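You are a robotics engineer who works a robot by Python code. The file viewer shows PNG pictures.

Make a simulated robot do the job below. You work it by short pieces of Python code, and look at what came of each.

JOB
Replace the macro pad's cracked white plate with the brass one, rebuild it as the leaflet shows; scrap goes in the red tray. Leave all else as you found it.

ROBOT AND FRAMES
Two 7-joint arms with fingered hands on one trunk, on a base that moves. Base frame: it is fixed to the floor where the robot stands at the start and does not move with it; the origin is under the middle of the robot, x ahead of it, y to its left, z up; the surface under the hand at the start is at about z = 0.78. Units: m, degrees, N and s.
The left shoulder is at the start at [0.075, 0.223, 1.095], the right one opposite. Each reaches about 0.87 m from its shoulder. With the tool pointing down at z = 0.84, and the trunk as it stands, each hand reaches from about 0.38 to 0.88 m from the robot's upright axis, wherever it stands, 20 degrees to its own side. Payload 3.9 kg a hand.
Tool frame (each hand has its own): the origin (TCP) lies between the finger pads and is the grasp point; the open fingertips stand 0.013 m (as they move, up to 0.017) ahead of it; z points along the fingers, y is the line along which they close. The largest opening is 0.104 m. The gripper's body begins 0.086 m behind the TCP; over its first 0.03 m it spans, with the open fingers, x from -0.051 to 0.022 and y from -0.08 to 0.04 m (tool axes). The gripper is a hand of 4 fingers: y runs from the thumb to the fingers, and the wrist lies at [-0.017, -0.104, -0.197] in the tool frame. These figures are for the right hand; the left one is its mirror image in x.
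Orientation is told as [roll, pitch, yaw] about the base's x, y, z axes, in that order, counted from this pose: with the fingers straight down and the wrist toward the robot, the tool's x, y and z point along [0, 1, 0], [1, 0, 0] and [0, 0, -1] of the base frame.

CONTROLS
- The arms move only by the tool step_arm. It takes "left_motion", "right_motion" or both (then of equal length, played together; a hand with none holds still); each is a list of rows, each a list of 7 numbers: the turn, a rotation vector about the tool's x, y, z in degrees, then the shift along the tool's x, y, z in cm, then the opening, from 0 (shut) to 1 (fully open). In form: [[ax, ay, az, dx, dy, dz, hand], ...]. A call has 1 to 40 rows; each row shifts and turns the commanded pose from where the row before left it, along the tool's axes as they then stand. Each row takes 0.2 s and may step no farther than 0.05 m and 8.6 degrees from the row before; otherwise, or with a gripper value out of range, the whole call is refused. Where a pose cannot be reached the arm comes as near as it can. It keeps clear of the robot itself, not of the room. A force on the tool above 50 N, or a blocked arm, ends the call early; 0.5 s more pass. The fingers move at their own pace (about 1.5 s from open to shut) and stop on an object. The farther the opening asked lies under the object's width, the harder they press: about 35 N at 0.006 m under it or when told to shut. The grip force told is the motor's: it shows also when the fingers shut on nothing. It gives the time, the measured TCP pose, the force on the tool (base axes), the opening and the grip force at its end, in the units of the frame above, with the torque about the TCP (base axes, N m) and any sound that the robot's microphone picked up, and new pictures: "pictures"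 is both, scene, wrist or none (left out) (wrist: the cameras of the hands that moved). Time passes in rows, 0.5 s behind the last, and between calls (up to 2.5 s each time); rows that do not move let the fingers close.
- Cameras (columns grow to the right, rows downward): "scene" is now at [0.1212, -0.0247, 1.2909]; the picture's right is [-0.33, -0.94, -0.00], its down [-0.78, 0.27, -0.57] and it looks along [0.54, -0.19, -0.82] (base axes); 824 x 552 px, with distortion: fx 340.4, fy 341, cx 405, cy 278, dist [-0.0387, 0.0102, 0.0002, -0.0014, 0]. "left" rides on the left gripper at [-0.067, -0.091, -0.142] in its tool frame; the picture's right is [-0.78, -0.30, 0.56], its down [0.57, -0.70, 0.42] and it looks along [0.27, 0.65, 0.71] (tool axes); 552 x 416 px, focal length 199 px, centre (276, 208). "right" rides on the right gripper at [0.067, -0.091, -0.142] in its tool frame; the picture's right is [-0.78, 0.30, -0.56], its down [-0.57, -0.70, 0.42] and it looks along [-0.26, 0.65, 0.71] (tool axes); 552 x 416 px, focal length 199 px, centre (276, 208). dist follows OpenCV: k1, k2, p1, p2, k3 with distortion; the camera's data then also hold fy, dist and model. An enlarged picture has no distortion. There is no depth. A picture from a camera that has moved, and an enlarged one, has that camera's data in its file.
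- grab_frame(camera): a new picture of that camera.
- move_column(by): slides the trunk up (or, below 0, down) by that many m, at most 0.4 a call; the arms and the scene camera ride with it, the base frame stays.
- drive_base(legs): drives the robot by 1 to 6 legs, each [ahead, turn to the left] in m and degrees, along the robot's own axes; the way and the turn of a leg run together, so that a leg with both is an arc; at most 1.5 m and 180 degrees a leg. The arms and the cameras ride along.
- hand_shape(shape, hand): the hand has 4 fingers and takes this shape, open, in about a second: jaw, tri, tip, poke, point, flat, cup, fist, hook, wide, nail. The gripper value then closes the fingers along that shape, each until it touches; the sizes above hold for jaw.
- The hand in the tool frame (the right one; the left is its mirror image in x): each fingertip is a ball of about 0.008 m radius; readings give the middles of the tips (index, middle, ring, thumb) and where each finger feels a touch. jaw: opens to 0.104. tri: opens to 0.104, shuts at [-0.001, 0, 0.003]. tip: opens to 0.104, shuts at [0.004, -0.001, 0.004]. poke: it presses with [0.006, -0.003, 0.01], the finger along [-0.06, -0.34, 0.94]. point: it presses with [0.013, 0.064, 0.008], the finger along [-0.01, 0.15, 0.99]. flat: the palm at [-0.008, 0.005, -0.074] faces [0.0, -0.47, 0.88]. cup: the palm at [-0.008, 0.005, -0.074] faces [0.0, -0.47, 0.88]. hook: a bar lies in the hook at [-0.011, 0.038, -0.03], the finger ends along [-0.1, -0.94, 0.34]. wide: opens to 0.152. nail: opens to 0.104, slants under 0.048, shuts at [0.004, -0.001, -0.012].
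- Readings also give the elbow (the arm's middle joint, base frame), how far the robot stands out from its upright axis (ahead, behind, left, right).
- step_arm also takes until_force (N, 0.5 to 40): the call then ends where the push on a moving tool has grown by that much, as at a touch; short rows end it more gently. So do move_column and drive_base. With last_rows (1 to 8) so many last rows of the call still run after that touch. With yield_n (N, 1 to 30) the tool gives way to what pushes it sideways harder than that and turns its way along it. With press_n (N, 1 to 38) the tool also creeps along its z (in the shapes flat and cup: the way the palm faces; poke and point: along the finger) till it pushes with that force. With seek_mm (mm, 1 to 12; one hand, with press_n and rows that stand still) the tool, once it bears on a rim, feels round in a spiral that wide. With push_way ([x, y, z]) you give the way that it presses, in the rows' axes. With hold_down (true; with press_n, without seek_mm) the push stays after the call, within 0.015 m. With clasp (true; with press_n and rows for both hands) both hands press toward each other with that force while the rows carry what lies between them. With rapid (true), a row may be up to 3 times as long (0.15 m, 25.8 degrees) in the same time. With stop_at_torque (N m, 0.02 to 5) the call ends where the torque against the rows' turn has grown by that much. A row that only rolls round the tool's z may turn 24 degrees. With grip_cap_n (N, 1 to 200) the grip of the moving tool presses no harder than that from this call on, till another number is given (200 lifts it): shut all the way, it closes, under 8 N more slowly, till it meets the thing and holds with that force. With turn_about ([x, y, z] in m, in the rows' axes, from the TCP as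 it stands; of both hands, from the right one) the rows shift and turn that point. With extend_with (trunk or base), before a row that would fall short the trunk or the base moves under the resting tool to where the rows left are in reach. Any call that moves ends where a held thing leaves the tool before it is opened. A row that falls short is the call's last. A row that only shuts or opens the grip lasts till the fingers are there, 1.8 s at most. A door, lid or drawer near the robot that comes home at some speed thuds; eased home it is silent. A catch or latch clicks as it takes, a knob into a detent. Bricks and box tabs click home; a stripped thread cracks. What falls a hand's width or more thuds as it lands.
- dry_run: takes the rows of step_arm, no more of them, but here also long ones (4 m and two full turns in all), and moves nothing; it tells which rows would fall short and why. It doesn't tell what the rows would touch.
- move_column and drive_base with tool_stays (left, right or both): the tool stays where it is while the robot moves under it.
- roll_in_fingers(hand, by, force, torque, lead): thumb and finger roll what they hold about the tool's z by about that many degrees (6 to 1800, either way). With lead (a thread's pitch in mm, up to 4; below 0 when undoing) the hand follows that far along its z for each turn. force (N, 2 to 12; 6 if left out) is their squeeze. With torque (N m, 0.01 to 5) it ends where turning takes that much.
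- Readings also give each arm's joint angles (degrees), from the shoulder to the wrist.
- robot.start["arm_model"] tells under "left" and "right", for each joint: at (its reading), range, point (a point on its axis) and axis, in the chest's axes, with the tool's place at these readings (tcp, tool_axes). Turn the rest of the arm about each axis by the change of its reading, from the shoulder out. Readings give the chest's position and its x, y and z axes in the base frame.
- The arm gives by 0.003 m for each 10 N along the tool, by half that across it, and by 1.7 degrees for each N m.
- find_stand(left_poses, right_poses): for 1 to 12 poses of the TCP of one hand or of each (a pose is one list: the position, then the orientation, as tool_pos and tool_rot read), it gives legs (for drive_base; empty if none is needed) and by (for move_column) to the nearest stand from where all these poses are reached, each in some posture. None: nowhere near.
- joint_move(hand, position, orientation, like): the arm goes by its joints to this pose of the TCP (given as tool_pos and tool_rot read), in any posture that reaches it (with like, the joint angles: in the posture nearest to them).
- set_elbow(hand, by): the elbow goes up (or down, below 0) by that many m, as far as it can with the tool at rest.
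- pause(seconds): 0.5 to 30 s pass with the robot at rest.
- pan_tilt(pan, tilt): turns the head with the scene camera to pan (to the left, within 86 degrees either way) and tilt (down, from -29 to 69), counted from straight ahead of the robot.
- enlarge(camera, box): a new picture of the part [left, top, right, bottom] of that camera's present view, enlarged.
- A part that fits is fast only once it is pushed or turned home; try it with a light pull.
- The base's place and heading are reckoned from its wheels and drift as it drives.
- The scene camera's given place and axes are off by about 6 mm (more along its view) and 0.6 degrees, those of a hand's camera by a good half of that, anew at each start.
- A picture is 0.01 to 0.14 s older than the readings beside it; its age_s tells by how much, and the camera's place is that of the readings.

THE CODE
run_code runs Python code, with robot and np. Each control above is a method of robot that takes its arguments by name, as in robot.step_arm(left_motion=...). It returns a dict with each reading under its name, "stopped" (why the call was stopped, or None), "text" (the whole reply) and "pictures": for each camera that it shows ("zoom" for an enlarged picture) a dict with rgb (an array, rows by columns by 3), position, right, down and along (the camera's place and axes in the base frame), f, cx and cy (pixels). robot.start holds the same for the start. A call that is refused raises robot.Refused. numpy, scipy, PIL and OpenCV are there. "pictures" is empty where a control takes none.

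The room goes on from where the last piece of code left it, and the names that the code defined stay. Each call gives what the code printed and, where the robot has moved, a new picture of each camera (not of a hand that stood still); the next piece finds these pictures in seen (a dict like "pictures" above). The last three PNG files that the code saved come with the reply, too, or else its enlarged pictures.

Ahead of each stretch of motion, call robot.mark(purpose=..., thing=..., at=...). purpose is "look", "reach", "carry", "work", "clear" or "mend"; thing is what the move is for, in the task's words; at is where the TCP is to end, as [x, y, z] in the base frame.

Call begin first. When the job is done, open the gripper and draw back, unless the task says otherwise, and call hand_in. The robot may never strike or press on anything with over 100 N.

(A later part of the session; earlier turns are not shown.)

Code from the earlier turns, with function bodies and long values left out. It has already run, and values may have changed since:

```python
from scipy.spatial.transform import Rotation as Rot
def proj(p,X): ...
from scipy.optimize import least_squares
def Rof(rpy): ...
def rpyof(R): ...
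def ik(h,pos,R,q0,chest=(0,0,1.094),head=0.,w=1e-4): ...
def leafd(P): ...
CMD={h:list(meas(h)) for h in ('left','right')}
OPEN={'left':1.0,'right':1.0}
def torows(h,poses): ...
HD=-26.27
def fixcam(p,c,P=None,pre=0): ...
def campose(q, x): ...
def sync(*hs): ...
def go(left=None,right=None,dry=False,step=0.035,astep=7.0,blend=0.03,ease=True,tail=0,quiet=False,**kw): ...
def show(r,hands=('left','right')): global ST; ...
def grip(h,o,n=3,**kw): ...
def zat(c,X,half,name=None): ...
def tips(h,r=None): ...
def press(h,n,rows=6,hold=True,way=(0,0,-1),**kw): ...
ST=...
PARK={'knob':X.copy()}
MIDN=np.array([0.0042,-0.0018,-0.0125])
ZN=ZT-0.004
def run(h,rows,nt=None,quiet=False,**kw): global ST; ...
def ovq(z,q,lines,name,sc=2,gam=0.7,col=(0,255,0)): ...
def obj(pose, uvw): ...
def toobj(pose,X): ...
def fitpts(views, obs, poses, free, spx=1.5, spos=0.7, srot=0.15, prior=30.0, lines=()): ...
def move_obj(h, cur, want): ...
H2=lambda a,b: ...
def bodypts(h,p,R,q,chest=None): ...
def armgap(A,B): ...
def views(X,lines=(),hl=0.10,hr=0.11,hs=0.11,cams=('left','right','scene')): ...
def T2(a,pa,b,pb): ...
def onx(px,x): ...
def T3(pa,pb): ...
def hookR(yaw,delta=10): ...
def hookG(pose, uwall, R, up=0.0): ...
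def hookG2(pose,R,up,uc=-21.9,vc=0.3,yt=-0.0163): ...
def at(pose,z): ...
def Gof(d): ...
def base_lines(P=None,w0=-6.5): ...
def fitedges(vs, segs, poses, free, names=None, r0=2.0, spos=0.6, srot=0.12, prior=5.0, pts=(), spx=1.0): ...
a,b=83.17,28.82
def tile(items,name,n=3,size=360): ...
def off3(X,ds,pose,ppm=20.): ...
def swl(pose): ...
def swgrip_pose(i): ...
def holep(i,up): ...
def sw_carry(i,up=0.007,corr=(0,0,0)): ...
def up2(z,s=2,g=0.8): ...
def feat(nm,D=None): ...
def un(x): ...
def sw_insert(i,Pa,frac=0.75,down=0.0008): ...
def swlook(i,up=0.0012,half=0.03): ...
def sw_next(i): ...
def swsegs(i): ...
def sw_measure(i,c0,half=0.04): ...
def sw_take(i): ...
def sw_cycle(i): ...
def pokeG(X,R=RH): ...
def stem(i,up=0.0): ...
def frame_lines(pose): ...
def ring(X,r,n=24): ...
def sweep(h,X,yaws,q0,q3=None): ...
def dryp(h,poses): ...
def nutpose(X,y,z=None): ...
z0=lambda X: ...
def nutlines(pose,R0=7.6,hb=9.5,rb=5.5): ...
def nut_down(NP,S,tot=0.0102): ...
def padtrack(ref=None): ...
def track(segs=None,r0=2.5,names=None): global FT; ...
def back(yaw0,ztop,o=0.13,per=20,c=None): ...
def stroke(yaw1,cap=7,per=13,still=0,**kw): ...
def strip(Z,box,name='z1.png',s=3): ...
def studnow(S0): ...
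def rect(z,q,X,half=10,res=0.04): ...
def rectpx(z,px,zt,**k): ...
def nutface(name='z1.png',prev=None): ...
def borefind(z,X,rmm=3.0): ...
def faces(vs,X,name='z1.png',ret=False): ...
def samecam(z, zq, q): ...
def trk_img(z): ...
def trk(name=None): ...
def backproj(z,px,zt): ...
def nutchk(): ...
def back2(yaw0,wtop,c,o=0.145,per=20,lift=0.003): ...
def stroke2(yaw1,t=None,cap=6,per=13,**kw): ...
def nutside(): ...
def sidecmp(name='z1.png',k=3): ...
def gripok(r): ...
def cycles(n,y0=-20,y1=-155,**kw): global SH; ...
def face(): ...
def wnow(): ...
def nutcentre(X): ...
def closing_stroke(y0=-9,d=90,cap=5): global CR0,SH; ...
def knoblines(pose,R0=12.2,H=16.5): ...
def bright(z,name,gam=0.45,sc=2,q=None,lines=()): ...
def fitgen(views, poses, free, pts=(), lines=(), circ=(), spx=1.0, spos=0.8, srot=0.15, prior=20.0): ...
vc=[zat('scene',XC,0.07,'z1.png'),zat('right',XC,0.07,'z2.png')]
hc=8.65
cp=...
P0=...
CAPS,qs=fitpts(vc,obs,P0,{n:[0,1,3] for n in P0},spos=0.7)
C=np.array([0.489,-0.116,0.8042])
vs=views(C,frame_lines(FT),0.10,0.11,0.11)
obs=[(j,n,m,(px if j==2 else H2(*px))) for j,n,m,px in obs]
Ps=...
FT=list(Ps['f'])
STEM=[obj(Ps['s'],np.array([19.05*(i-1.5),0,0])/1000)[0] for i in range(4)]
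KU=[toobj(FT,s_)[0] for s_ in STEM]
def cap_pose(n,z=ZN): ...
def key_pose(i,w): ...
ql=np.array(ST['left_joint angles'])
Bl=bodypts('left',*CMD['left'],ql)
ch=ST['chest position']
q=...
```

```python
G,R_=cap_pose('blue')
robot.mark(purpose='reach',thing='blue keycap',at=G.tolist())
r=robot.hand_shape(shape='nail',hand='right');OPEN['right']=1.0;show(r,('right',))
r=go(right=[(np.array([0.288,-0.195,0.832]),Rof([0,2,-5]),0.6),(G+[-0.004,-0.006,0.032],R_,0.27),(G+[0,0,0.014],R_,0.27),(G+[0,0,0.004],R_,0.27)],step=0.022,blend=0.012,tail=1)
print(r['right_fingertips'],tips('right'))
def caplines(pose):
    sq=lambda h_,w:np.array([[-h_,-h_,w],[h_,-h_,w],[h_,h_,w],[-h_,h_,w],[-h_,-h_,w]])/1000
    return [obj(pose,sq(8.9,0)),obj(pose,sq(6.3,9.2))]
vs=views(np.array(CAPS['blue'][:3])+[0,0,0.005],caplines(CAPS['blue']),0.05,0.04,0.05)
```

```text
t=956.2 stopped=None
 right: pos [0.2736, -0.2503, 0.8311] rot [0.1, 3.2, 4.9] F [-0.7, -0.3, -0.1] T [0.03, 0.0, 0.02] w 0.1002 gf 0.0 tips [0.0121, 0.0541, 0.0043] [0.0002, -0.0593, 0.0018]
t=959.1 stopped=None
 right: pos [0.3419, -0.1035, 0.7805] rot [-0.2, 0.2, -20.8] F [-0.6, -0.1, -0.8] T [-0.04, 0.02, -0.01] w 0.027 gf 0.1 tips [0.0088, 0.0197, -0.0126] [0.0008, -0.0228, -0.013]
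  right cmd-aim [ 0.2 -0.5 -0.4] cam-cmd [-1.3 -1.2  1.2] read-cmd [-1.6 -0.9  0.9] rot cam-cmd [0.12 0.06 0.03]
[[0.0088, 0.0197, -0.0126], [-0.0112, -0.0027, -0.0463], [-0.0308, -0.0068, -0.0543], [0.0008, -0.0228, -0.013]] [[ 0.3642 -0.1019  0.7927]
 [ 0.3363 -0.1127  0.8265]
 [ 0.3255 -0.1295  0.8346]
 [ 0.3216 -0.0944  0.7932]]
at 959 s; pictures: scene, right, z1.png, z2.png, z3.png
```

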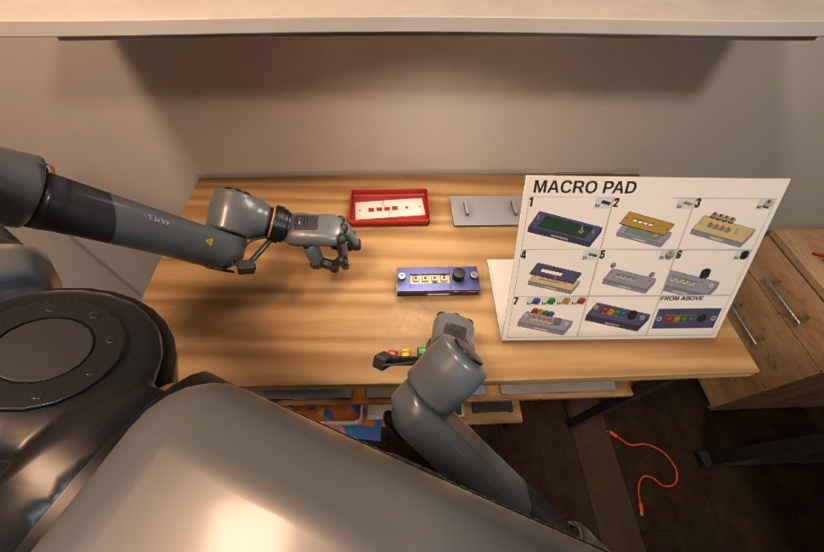

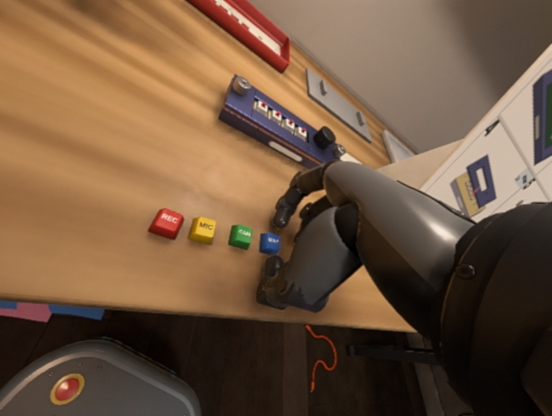

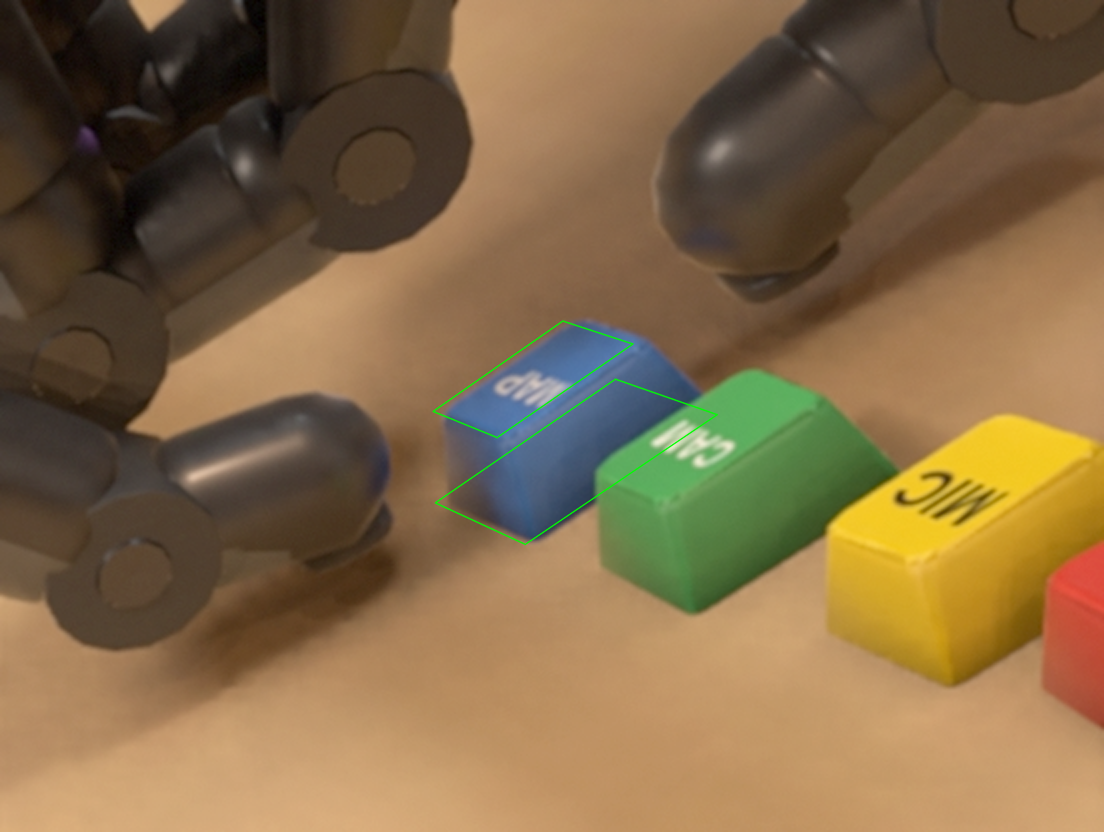

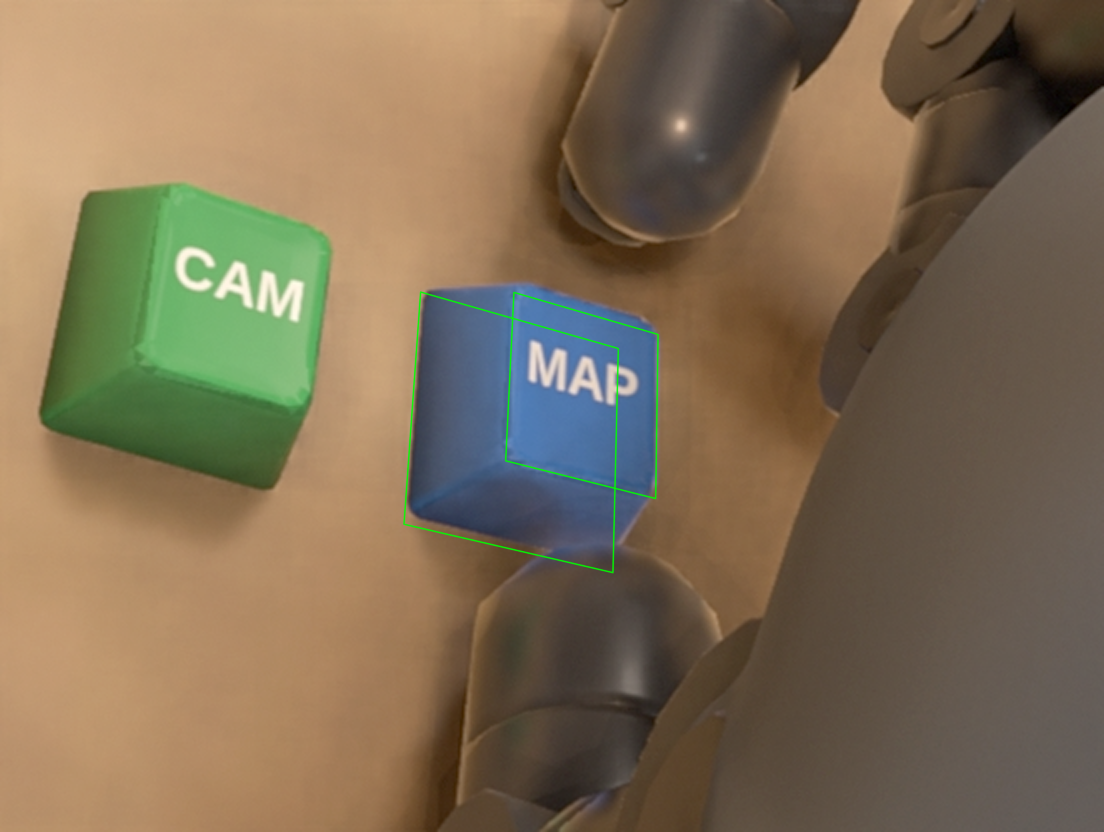

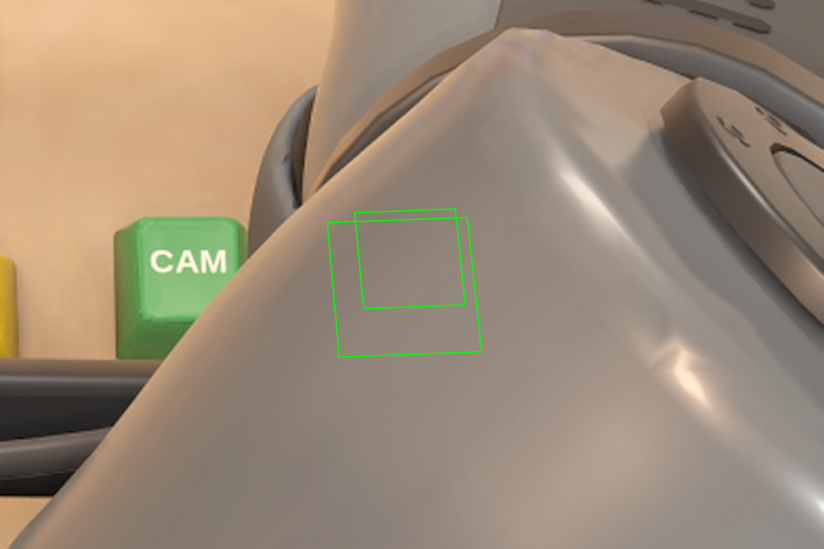

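```python
def pick_cap(n,d=(0,0)):
    G,R_=cap_pose(n);G=G+[d[0],d[1],0]
    r=run('right',torows('right',[(CMD['right'][0]*0.5+0.5*(G+[0,0,0.0008]),R_,0.27),(G+[0,0,0.0008],R_,0.27),(G+[0,0,0.0008],R_,0.27)]),quiet=True,press_n=3)
    r=grip('right',0.0,5,grip_cap_n=5,press_n=3);sync('right');return r
def carry_cap(n,i,w=9.5):
    p,R=CMD['right'];Gk,Rk=key_pose(i,w)
    robot.mark(purpose='carry',thing=n+' keycap',at=Gk.tolist())
    r=run('right',torows('right',[(p+[0,0,0.003],R,0),(p+[0,0,0.009],R,0)]),quiet=True,grip_cap_n=7)
    if r['right_gripper_width']<0.008: print('lost?');return r
    r=go(right=[(p+[0.012,0,0.045],R,0),(Gk+[-0.012,0,0.016],Rk,0),(Gk+[0,0,0.007],Rk,0),(Gk,Rk,0)],step=0.02,blend=0.012,tail=1);return r
r=pick_cap('blue',(0.0006,0.0006))
zr=zat('right',np.array(CAPS['blue'][:3])+[0,0,0.005],0.035);ovq(zr,fixcam(zr,'right'),caplines(CAPS['blue']),'z2.png')
zl=zat('left',np.array(CAPS['blue'][:3])+[0,0,0.005],0.045);ovq(zl,fixcam(zl,'left'),caplines(CAPS['blue']),'z1.png')
```

```text
t=960.2 stop=None F=[-0.3, -1.4, 4.1] T=[0.05, -0.01, -0.03] w=0.0282 gf=0.1 yaw=-20.7 
t=961.7 stopped=None
 right: pos [0.3427, -0.101, 0.7764] rot [0.0, -0.1, -20.7] F [0.7, -0.8, 3.7] T [0.02, 0.01, 0.0] w 0.0116 gf 4.9 tips [0.0086, 0.0104, -0.0119] [0.001, -0.018, -0.0132]
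 extra {'left_mean force': [0.08, -0.16, 0.24], 'right_mean force': [-0.28, -0.14, 3.79], 'right_touch': [[0.0034, 0.0061, -0.0045], None, None, [0.0047, -0.0114, -0.0055]]}
at 962 s; pictures: scene, right, z2.png, z1.png
```

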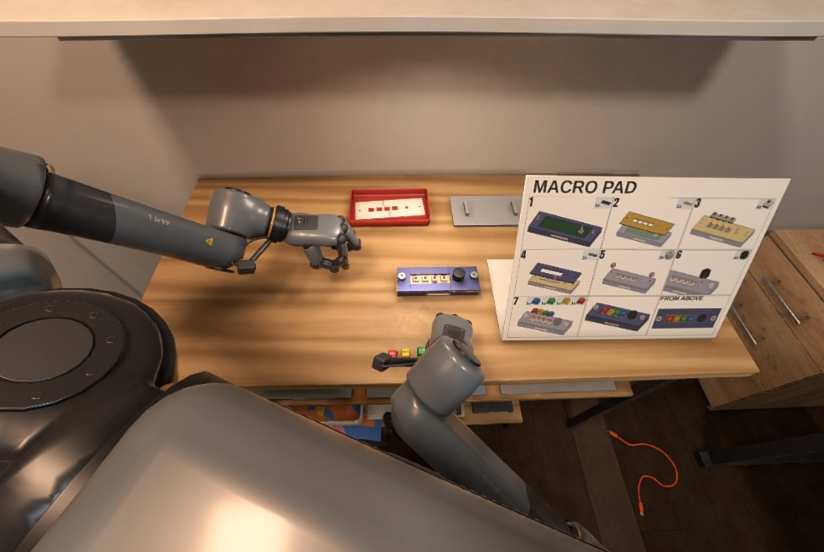

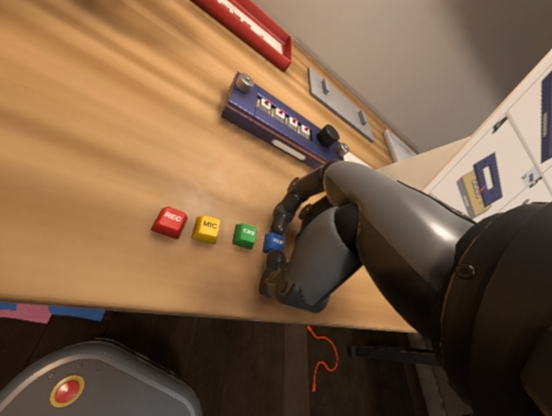

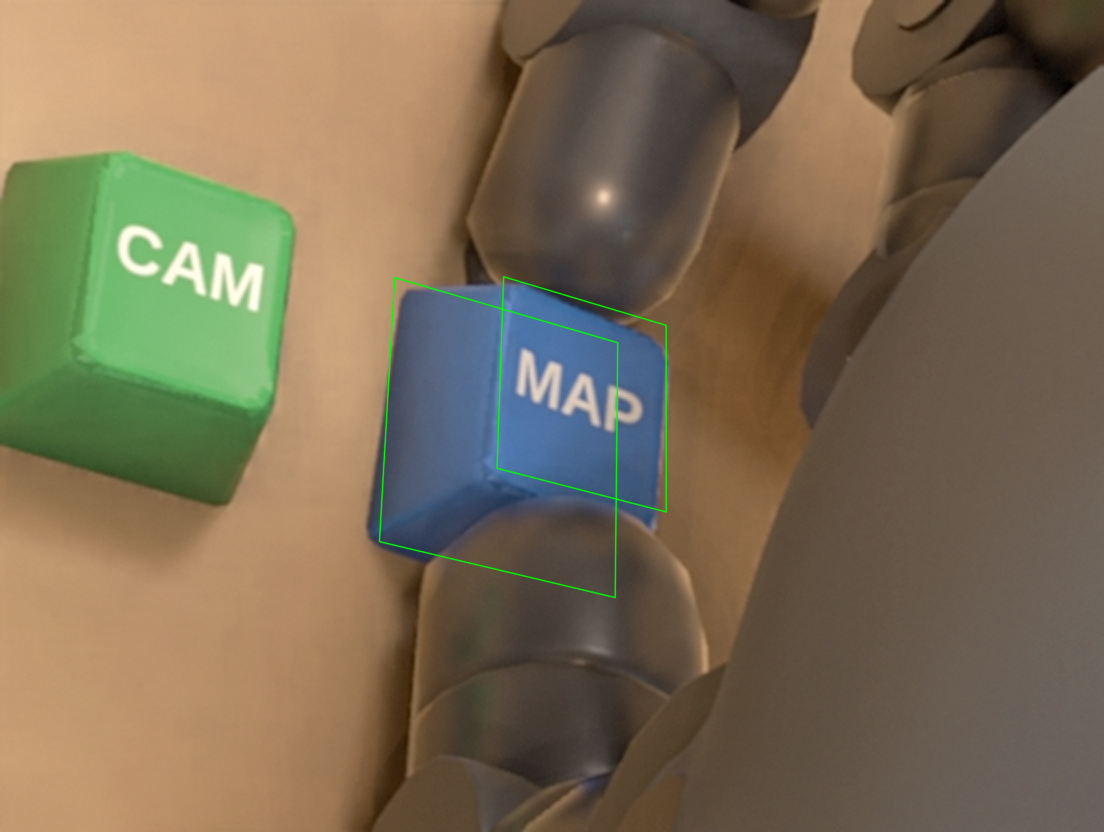

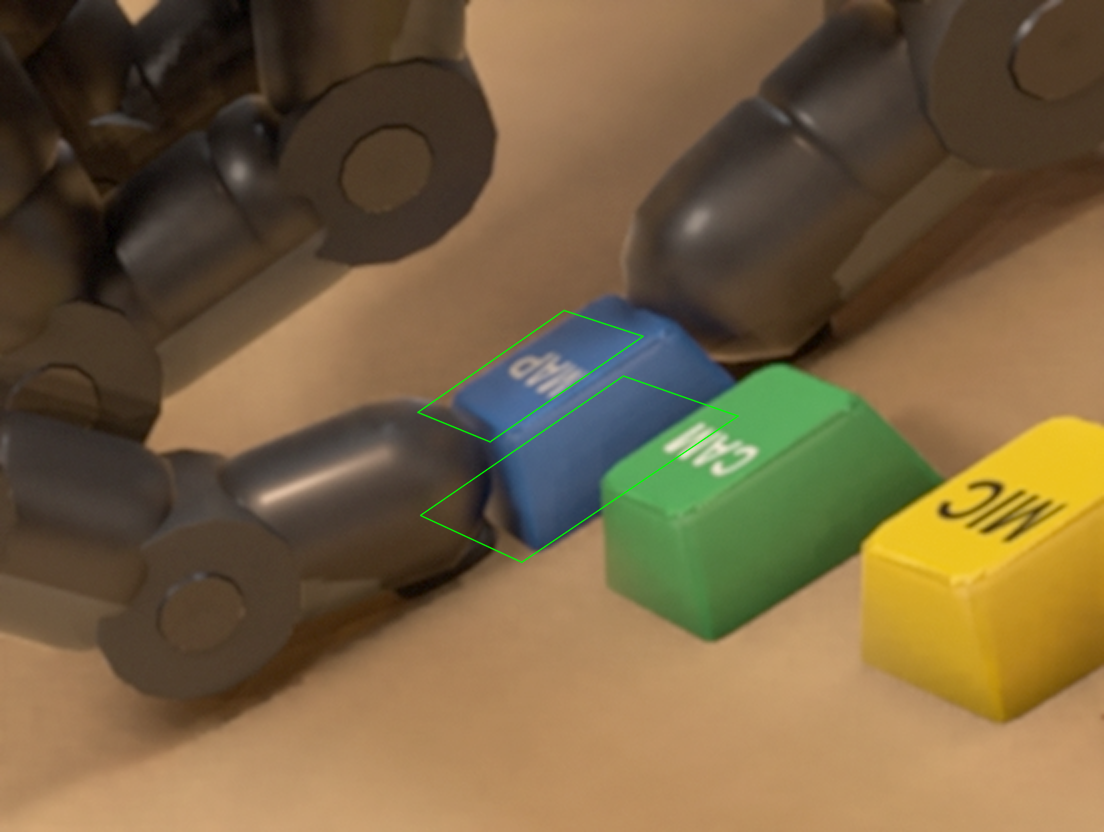

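```python
r=carry_cap('blue',3,9.0)
def capviews(i,w=9.0,pose=None,gl=0.7):
    X=obj(FT,np.array([KU[i][0],0.5,w])/1000)[0];pose=pose or list(X)+[FT[3],0,0]
    zl=zat('left',X-[0,0,0.002],0.038);zr=zat('right',X+[0,0.004,-0.002],0.032)
    L=caplines(pose)+frame_lines(FT)[:2]
    ovq(zl,fixcam(zl,'left'),[],'z1.png',gam=gl);ovq(zr,fixcam(zr,'right'),[],'z2.png',gam=gl);return [zl,zr],pose
cv_,CP=capviews(3)
```

```text
t=962.6 stop=None F=[0.1, -0.3, 0.2] T=[0.0, -0.02, 0.0] w=0.0108 gf=6.8 yaw=-20.7 
t=965.2 stopped=None
 right: pos [0.4895, -0.134, 0.8091] rot [-0.3, 0.1, -21.7] F [0.1, -0.4, -0.1] T [-0.03, 0.01, 0.02] w 0.0107 gf 6.9 tips [0.0086, 0.0104, -0.0119] [-0.0001, -0.0177, -0.0131]
 extra {'right_touch': [[0.0025, 0.0061, -0.0055], None, None, [0.0054, -0.0121, -0.0052]]}
  right cmd-aim [ 0.   0.1 -0.2] cam-cmd [0.8 0.1 1.4] read-cmd [ 0.5 -1.3  0.1] rot cam-cmd [-0.12  0.18 -0.06]
at 965 s; pictures: scene, right, z1.png, z2.png
```

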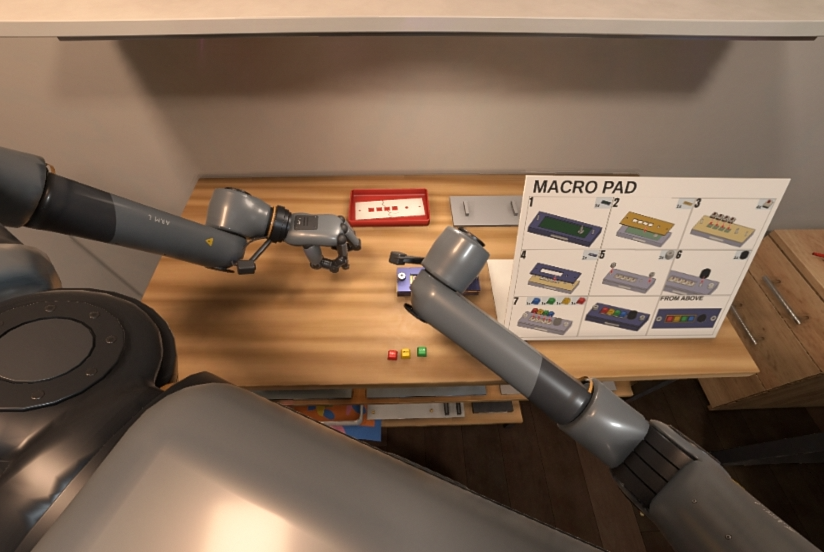

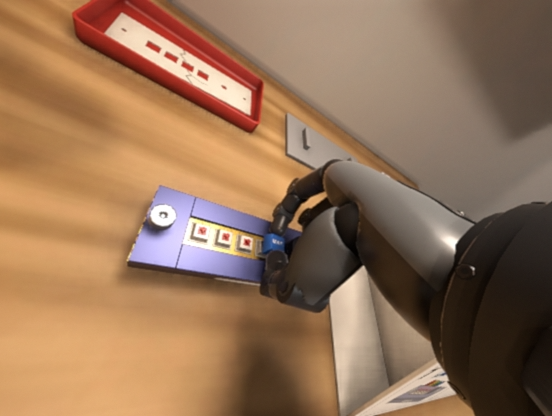

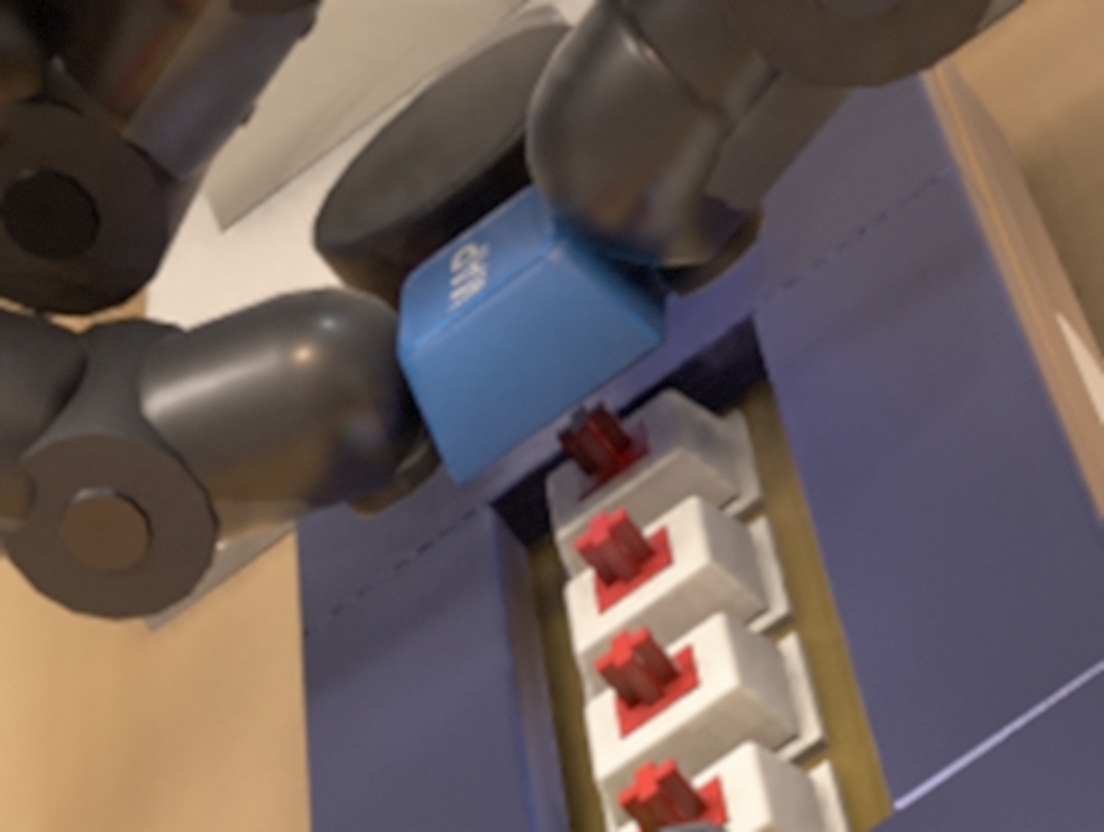

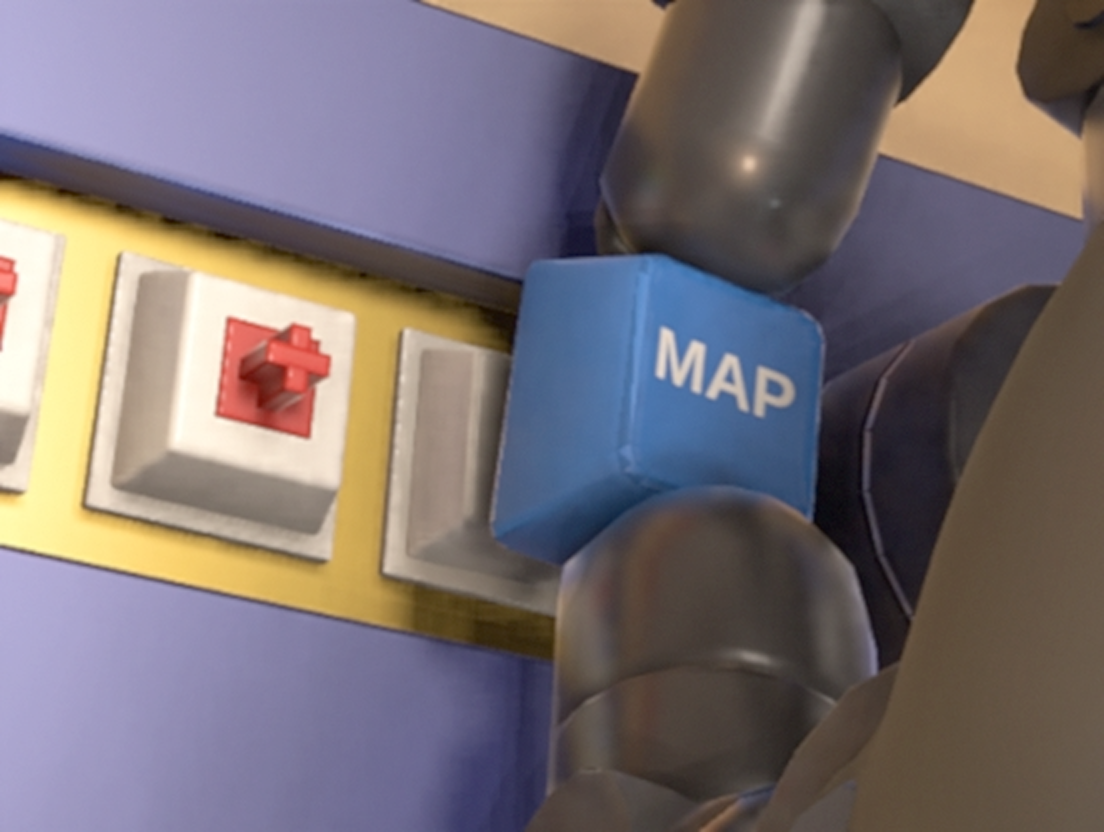

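```python
gp=[(1,'b',-1,1,(85,193)),(1,'b',-1,-1,(40,417)),(1,'b',1,-1,(272,488)),(1,'t',-1,1,(175,184)),(1,'t',1,1,(330,243)),(1,'t',1,-1,(303,405)),(1,'t',-1,-1,(143,358)),
(0,'b',-1,1,(695,613)),(0,'b',1,1,(600,565)),(0,'t',-1,1,(655,503)),(0,'t',1,1,(598,475)),(0,'t',1,-1,(752,369)),(0,'t',-1,-1,(823,397))]
def f_(x):
    P_=[CAPS['green'][0]+x[0]/1000,CAPS['green'][1]+x[1]/1000,0.78,CAPS['green'][3]+x[2],0,0];e=[]
    for j,k,su,sv,px in gp:
        q=fixcam(vs[j],vs[j]['cam']);q['pivot']=np.array(P_[:3]);q=campose(q,np.r_[x[7+3*j:10+3*j],0,0,0])
        m=(su*x[3],sv*x[3],0.1) if k=='b' else (su*x[4],sv*x[4]+x[6],x[5])
        e.append(proj(q,obj(P_,np.array(m)/1000))[0]-np.array(px)/2)
    return np.r_[np.ravel(e),x[7:]/0.7]
s_=least_squares(f_,[0,0,0,8.6,6,9.2,0]+[0]*6);print(s_.x.round(2),np.round(s_.fun[:26],1))
HB,HT,HH=s_.x[3:6]
```

```text
[ 0.4   0.5  -1.9   8.52  6.19  9.31 -0.04  0.56 -0.96  0.01 -0.56  0.96  0.75] [ 2.2 -0.8  0.1  1.5 -0.6 -0.2 -2.4  0.1  1.5 -0.9  2.4  1.7 -3.  -1.5 -0.6  1.7  0.6 -1.3  5.4 -0.6 -0.  -4.5 -3.8  1.  -1.8  3.3]
at 965 s; pictures: none, as the robot has not moved
```

```python
hb,ht,hh=8.55,6.15,9.25
def cm(k,su,sv): return (su*hb,sv*hb,0.1) if k=='b' else (su*ht,sv*ht,hh)
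def stem(i): return (KU[i][0],0.5,5.3)
def capfit(cv_,CP,cpts,ppts,plines,free=(0,1,2,3,4,5)):
    pts=[(j,'c',cm(k,su,sv),H2(*px)) for j,k,su,sv,px in cpts]+[(j,'f',m,H2(*px)) for j,m,px in ppts]
    lines=[(j,'f',A,B,H2(*px)) for j,A,B,px in plines]
    Ps,qs=fitgen(cv_,{'f':FT,'c':CP},{'f':[0,1,3],'c':list(free)},pts,lines,(),spx=1.5,spos=1.0,srot=0.2)
    print('cap in pad coords',toobj(Ps['f'],Ps['c'][:3]).round(2),'yaw',round(Ps['c'][3]-Ps['f'][3],2),'roll, pitch',np.round(Ps['c'][4:],2))
    L=caplines(Ps['c'])+frame_lines(Ps['f'])[:2]+[obj(Ps['f'],np.array([stem(i),np.array(stem(i))-[0,0,3.5]])/1000) for i in range(4)]
    ovq(cv_[0],qs[0],L,'z1.png');ovq(cv_[1],qs[1],L,'z2.png');return Ps
WB=((-56,11.8,0),(24,11.8,0));WF=((-56,-11.8,0),(24,-11.8,0));FB=((-56,b,0),(56,b,0))
Ps=capfit(cv_,CP,[(0,'b',-1,1,(460,482)),(0,'b',-1,-1,(663,337)),(0,'t',-1,1,(403,352)),(0,'t',-1,-1,(553,248)),(0,'t',1,1,(405,282)),(1,'b',-1,1,(530,264)),(1,'b',-1,-1,(494,536)),(1,'t',-1,1,(652,257)),(1,'t',1,1,(820,320)),(1,'t',-1,-1,(629,465))],
[(0,stem(3),(586,417)),(0,stem(2),(603,530)),(0,stem(1),(622,650)),(0,stem(0),(647,781)),(0,(24.2,11.8,0),(489,503)),(0,(24.2,-11.8,0),(753,312)),(0,(-56,-11.8,0),(894,808)),(1,stem(2),(302,353))],
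[(1,*WB,(3,135)),(1,*WB,(520,282)),(1,*WF,(3,547)),(1,*WF,(550,658)),(1,*FB,(425,2)),(1,*FB,(1075,218))])
```

```text
f [ 488.84 -116.52  804.2    -2.69    0.      0.  ] sd [0.73, 0.93, 0.2]
c [ 487.67 -129.27  813.61   -5.92    0.25    0.43] sd [0.74, 0.95, 0.23, 0.61, 0.88, 0.69]
 pts [-0.5, 0.8, -0.1, 1.1, 1.3, -0.6, -0.7, -1.5, 1.1, -0.1, -0.1, -2.0, 2.7, 0.9, -3.0, 0.4, 0.5, 0.5, -0.2, -1.2, -1.9, 2.4, -0.4, 0.1, 1.1, -0.2, 0.8, 0.6, -0.8, -0.4, 0.6, -1.5, -0.8, -0.3, -0.3, 4.0] 
 lines [1.7, 1.5, -0.0, -3.3, -0.1, 0.4] 
 circ [] 
 cams [[0.55, 0.05, 0.25, -0.07, -0.0, -0.02], [-0.55, -0.05, 0.95, -0.03, -0.04, 0.02]]
cap in pad coords [[12.8  -0.57  9.41]] yaw -3.22 roll, pitch [0.25 0.43]
at 965 s; pictures: z1.png, z2.png
```

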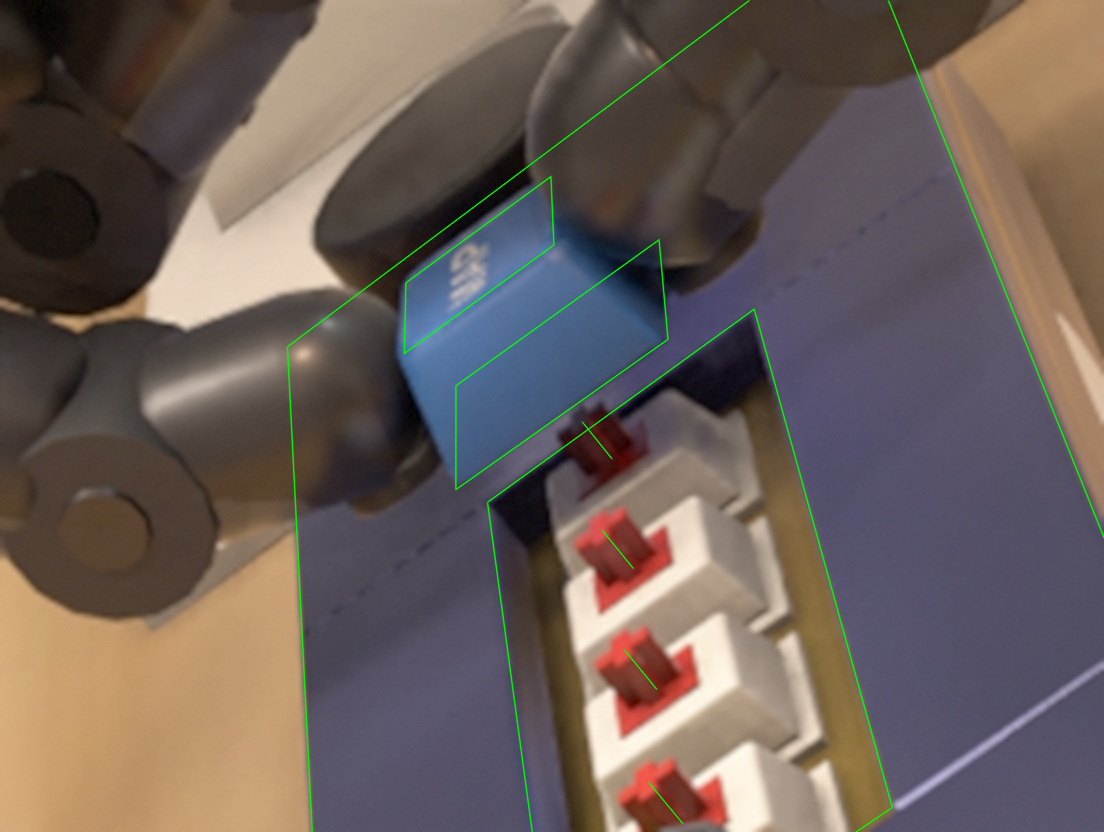

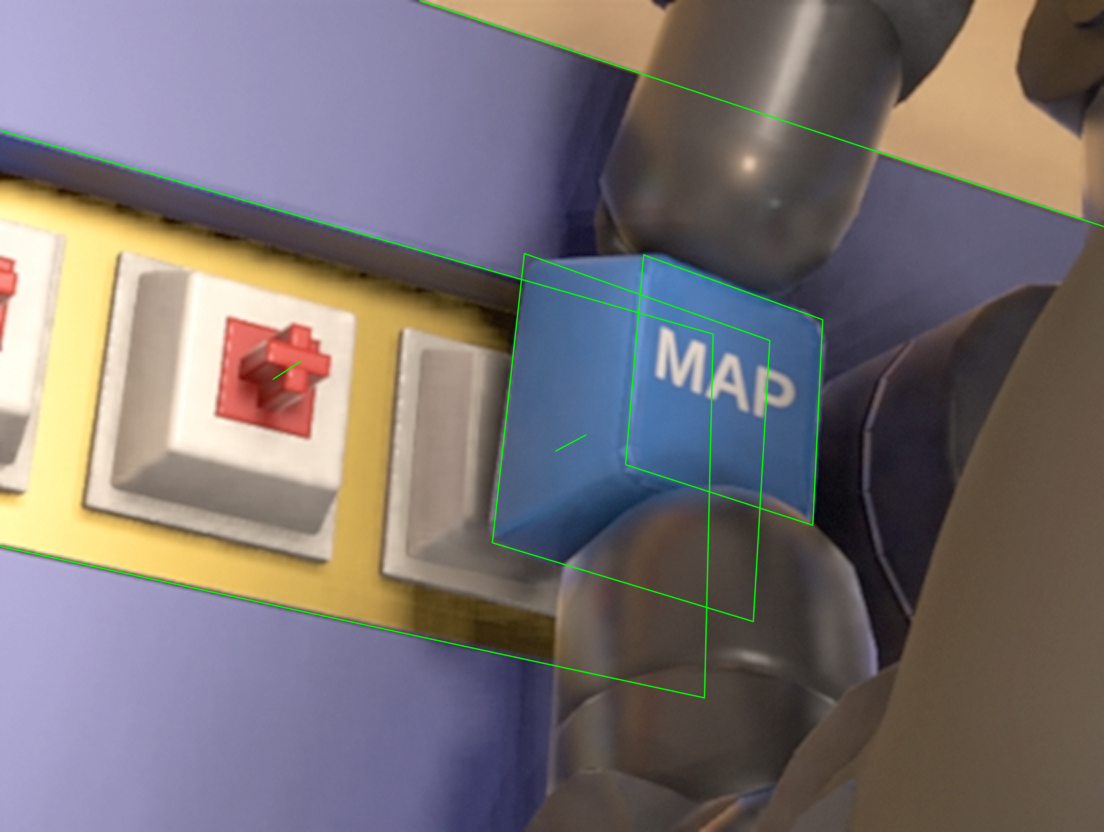

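```python
def cap_down(n,i,Ps,wend=1.5,uf=3.0):
    F_=Ps['f'];cur=Ps['c'];w0=toobj(F_,cur[:3])[0][2]
    want=list(obj(F_,np.array([KU[i][0],0.6,w0-0.8])/1000)[0])+[F_[3],cur[4]*0.3,cur[5]*0.3]
    p1,R1=move_obj('right',cur,want);p0,R0=CMD['right'];Rm=Rot.from_matrix(R1@R0.T);tot=(w0-0.8-wend)/1000
    robot.mark(purpose='carry',thing=n+' keycap',at=(p1-[0,0,tot]).tolist())
    P=[((p0+p1)/2,Rot.from_rotvec(Rm.as_rotvec()/2).as_matrix()@R0,0),(p1,R1,0)]+[(p1-[0,0,tot*f],R1,0) for f in (0.1,0.25,0.42,0.6,0.76,0.9,1.0)]
    r=run('right',torows('right',P),until_force=uf);print('bottom w about',round(w0-0.8-(p1[2]-CMD['right'][0][2])*1000,2));return r
def seated(i,F_=None): F_=F_ or FT;return list(obj(F_,np.array([KU[i][0],0.6,1.8])/1000)[0])+[F_[3],0,0]
def capcheck(i):
    X=np.array(seated(i)[:3]);zl=zat('left',X+[0,0,0.002],0.038);zr=zat('right',X+[0,0.004,0.002],0.032);L=caplines(seated(i))+frame_lines(FT)[1:2]
    ovq(zl,fixcam(zl,'left'),L,'z1.png');ovq(zr,fixcam(zr,'right'),L,'z2.png');return [zl,zr]
FT=list(Ps['f'])
r=cap_down('blue',3,Ps);cv_=capcheck(3)
```

```text
t=967.8 stopped=stopped in row 9 (right hand): the force on the tool changed by as much as was asked; the commanded pose now lies on the row's line, as far along as the tool got
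 right: pos [0.4911, -0.1336, 0.8018] rot [-0.2, -0.2, -18.3] F [0.4, 0.1, 0.3] T [-0.01, -0.02, 0.0] w 0.0107 gf 7.6 tips [0.0086, 0.0104, -0.0119] [-0.0001, -0.0177, -0.0131]
 extra {'right_touch': [[0.003, 0.0058, -0.0055], None, None, [0.0045, -0.0116, -0.0056]], 'heard': 'snap', 'stopped in row 9 (right hand)': "the force on the tool changed by as much as was asked; the commanded pose now lies on the row's line, as far along as the tool got"}
bottom w about 2.62
at 968 s; pictures: scene, right, z1.png, z2.png
```

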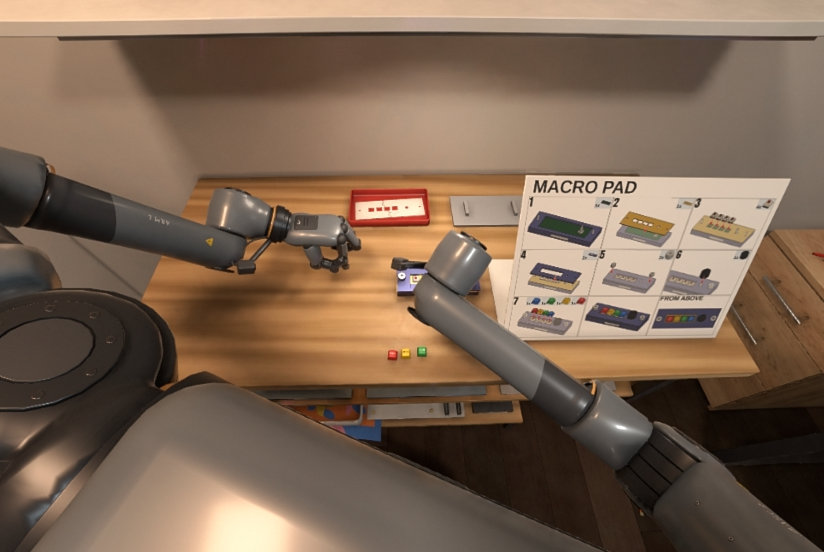

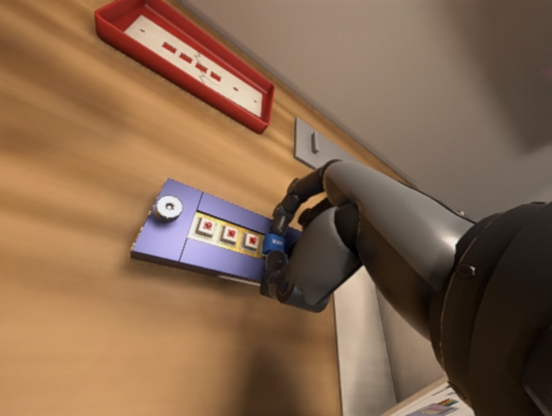

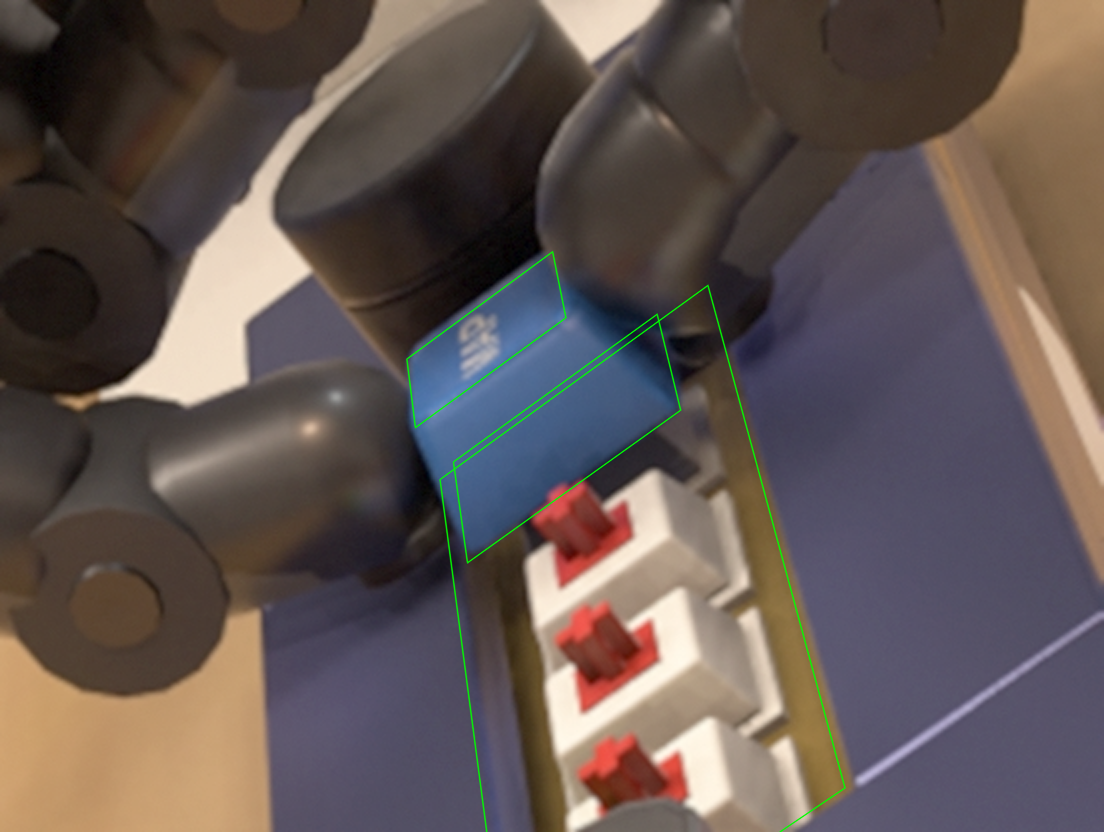

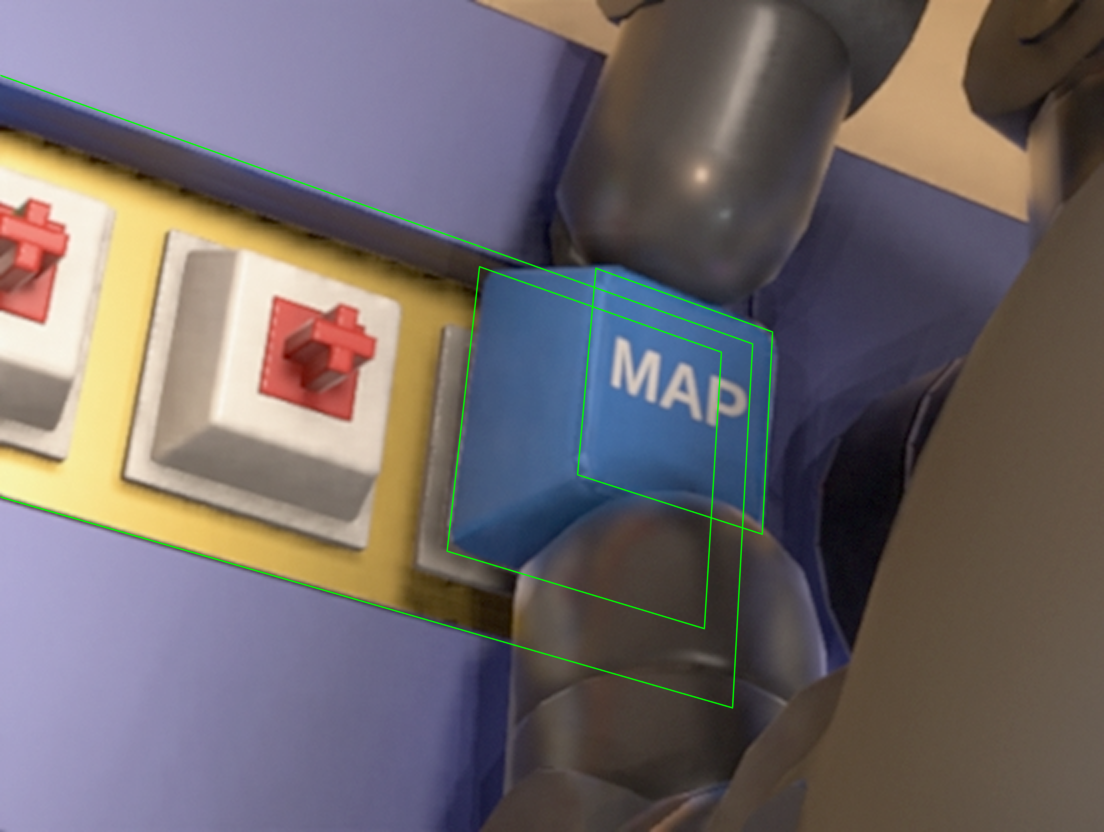

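```python
def cap_home(n):
    robot.mark(purpose='work',thing=n+' keycap',at=CMD['right'][0].tolist())
    z0_=ST['right_tool_pos'][2];r=press('right',5,rows=3,hold=False);z1_=r['right_tool_pos'][2]
    r=press('right',1.0,rows=5,hold=False,way=(0,0,1));print('z',z0_,z1_,r['right_tool_pos'][2]);return r
r=cap_home('blue');cv_=capcheck(3)
```

```text
t=968.6 stopped=None
 right: pos [0.4909, -0.1335, 0.8016] rot [-0.1, -0.4, -18.4] F [1.3, -0.4, 6.1] T [0.05, 0.01, -0.03] w 0.0114 gf 6.8 tips [0.0086, 0.0104, -0.0119] [-0.0013, -0.0172, -0.0131]
 extra {'left_mean force': [-0.18, 0.15, -0.08], 'right_mean force': [1.47, -0.61, 3.28], 'right_touch': [[0.0021, 0.0064, -0.0045], None, None, [0.0052, -0.0128, -0.0064]]}
t=969.8 stopped=None
 right: pos [0.4896, -0.1323, 0.804] rot [-0.2, -0.1, -18.2] F [-1.1, 0.2, -1.2] T [0.01, 0.0, 0.04] w 0.0102 gf 7.1 tips [0.0086, 0.011, -0.011] [0.0009, -0.017, -0.0126]
 extra {'left_mean force': [0.15, 0.04, -0.03], 'right_mean force': [0.79, 0.0, -0.48], 'right_touch': [[0.0026, 0.0056, -0.004], None, None, [0.0047, -0.012, -0.0058]]}
z 0.8018 0.8016 0.804
at 970 s; pictures: scene, z1.png, z2.png
```

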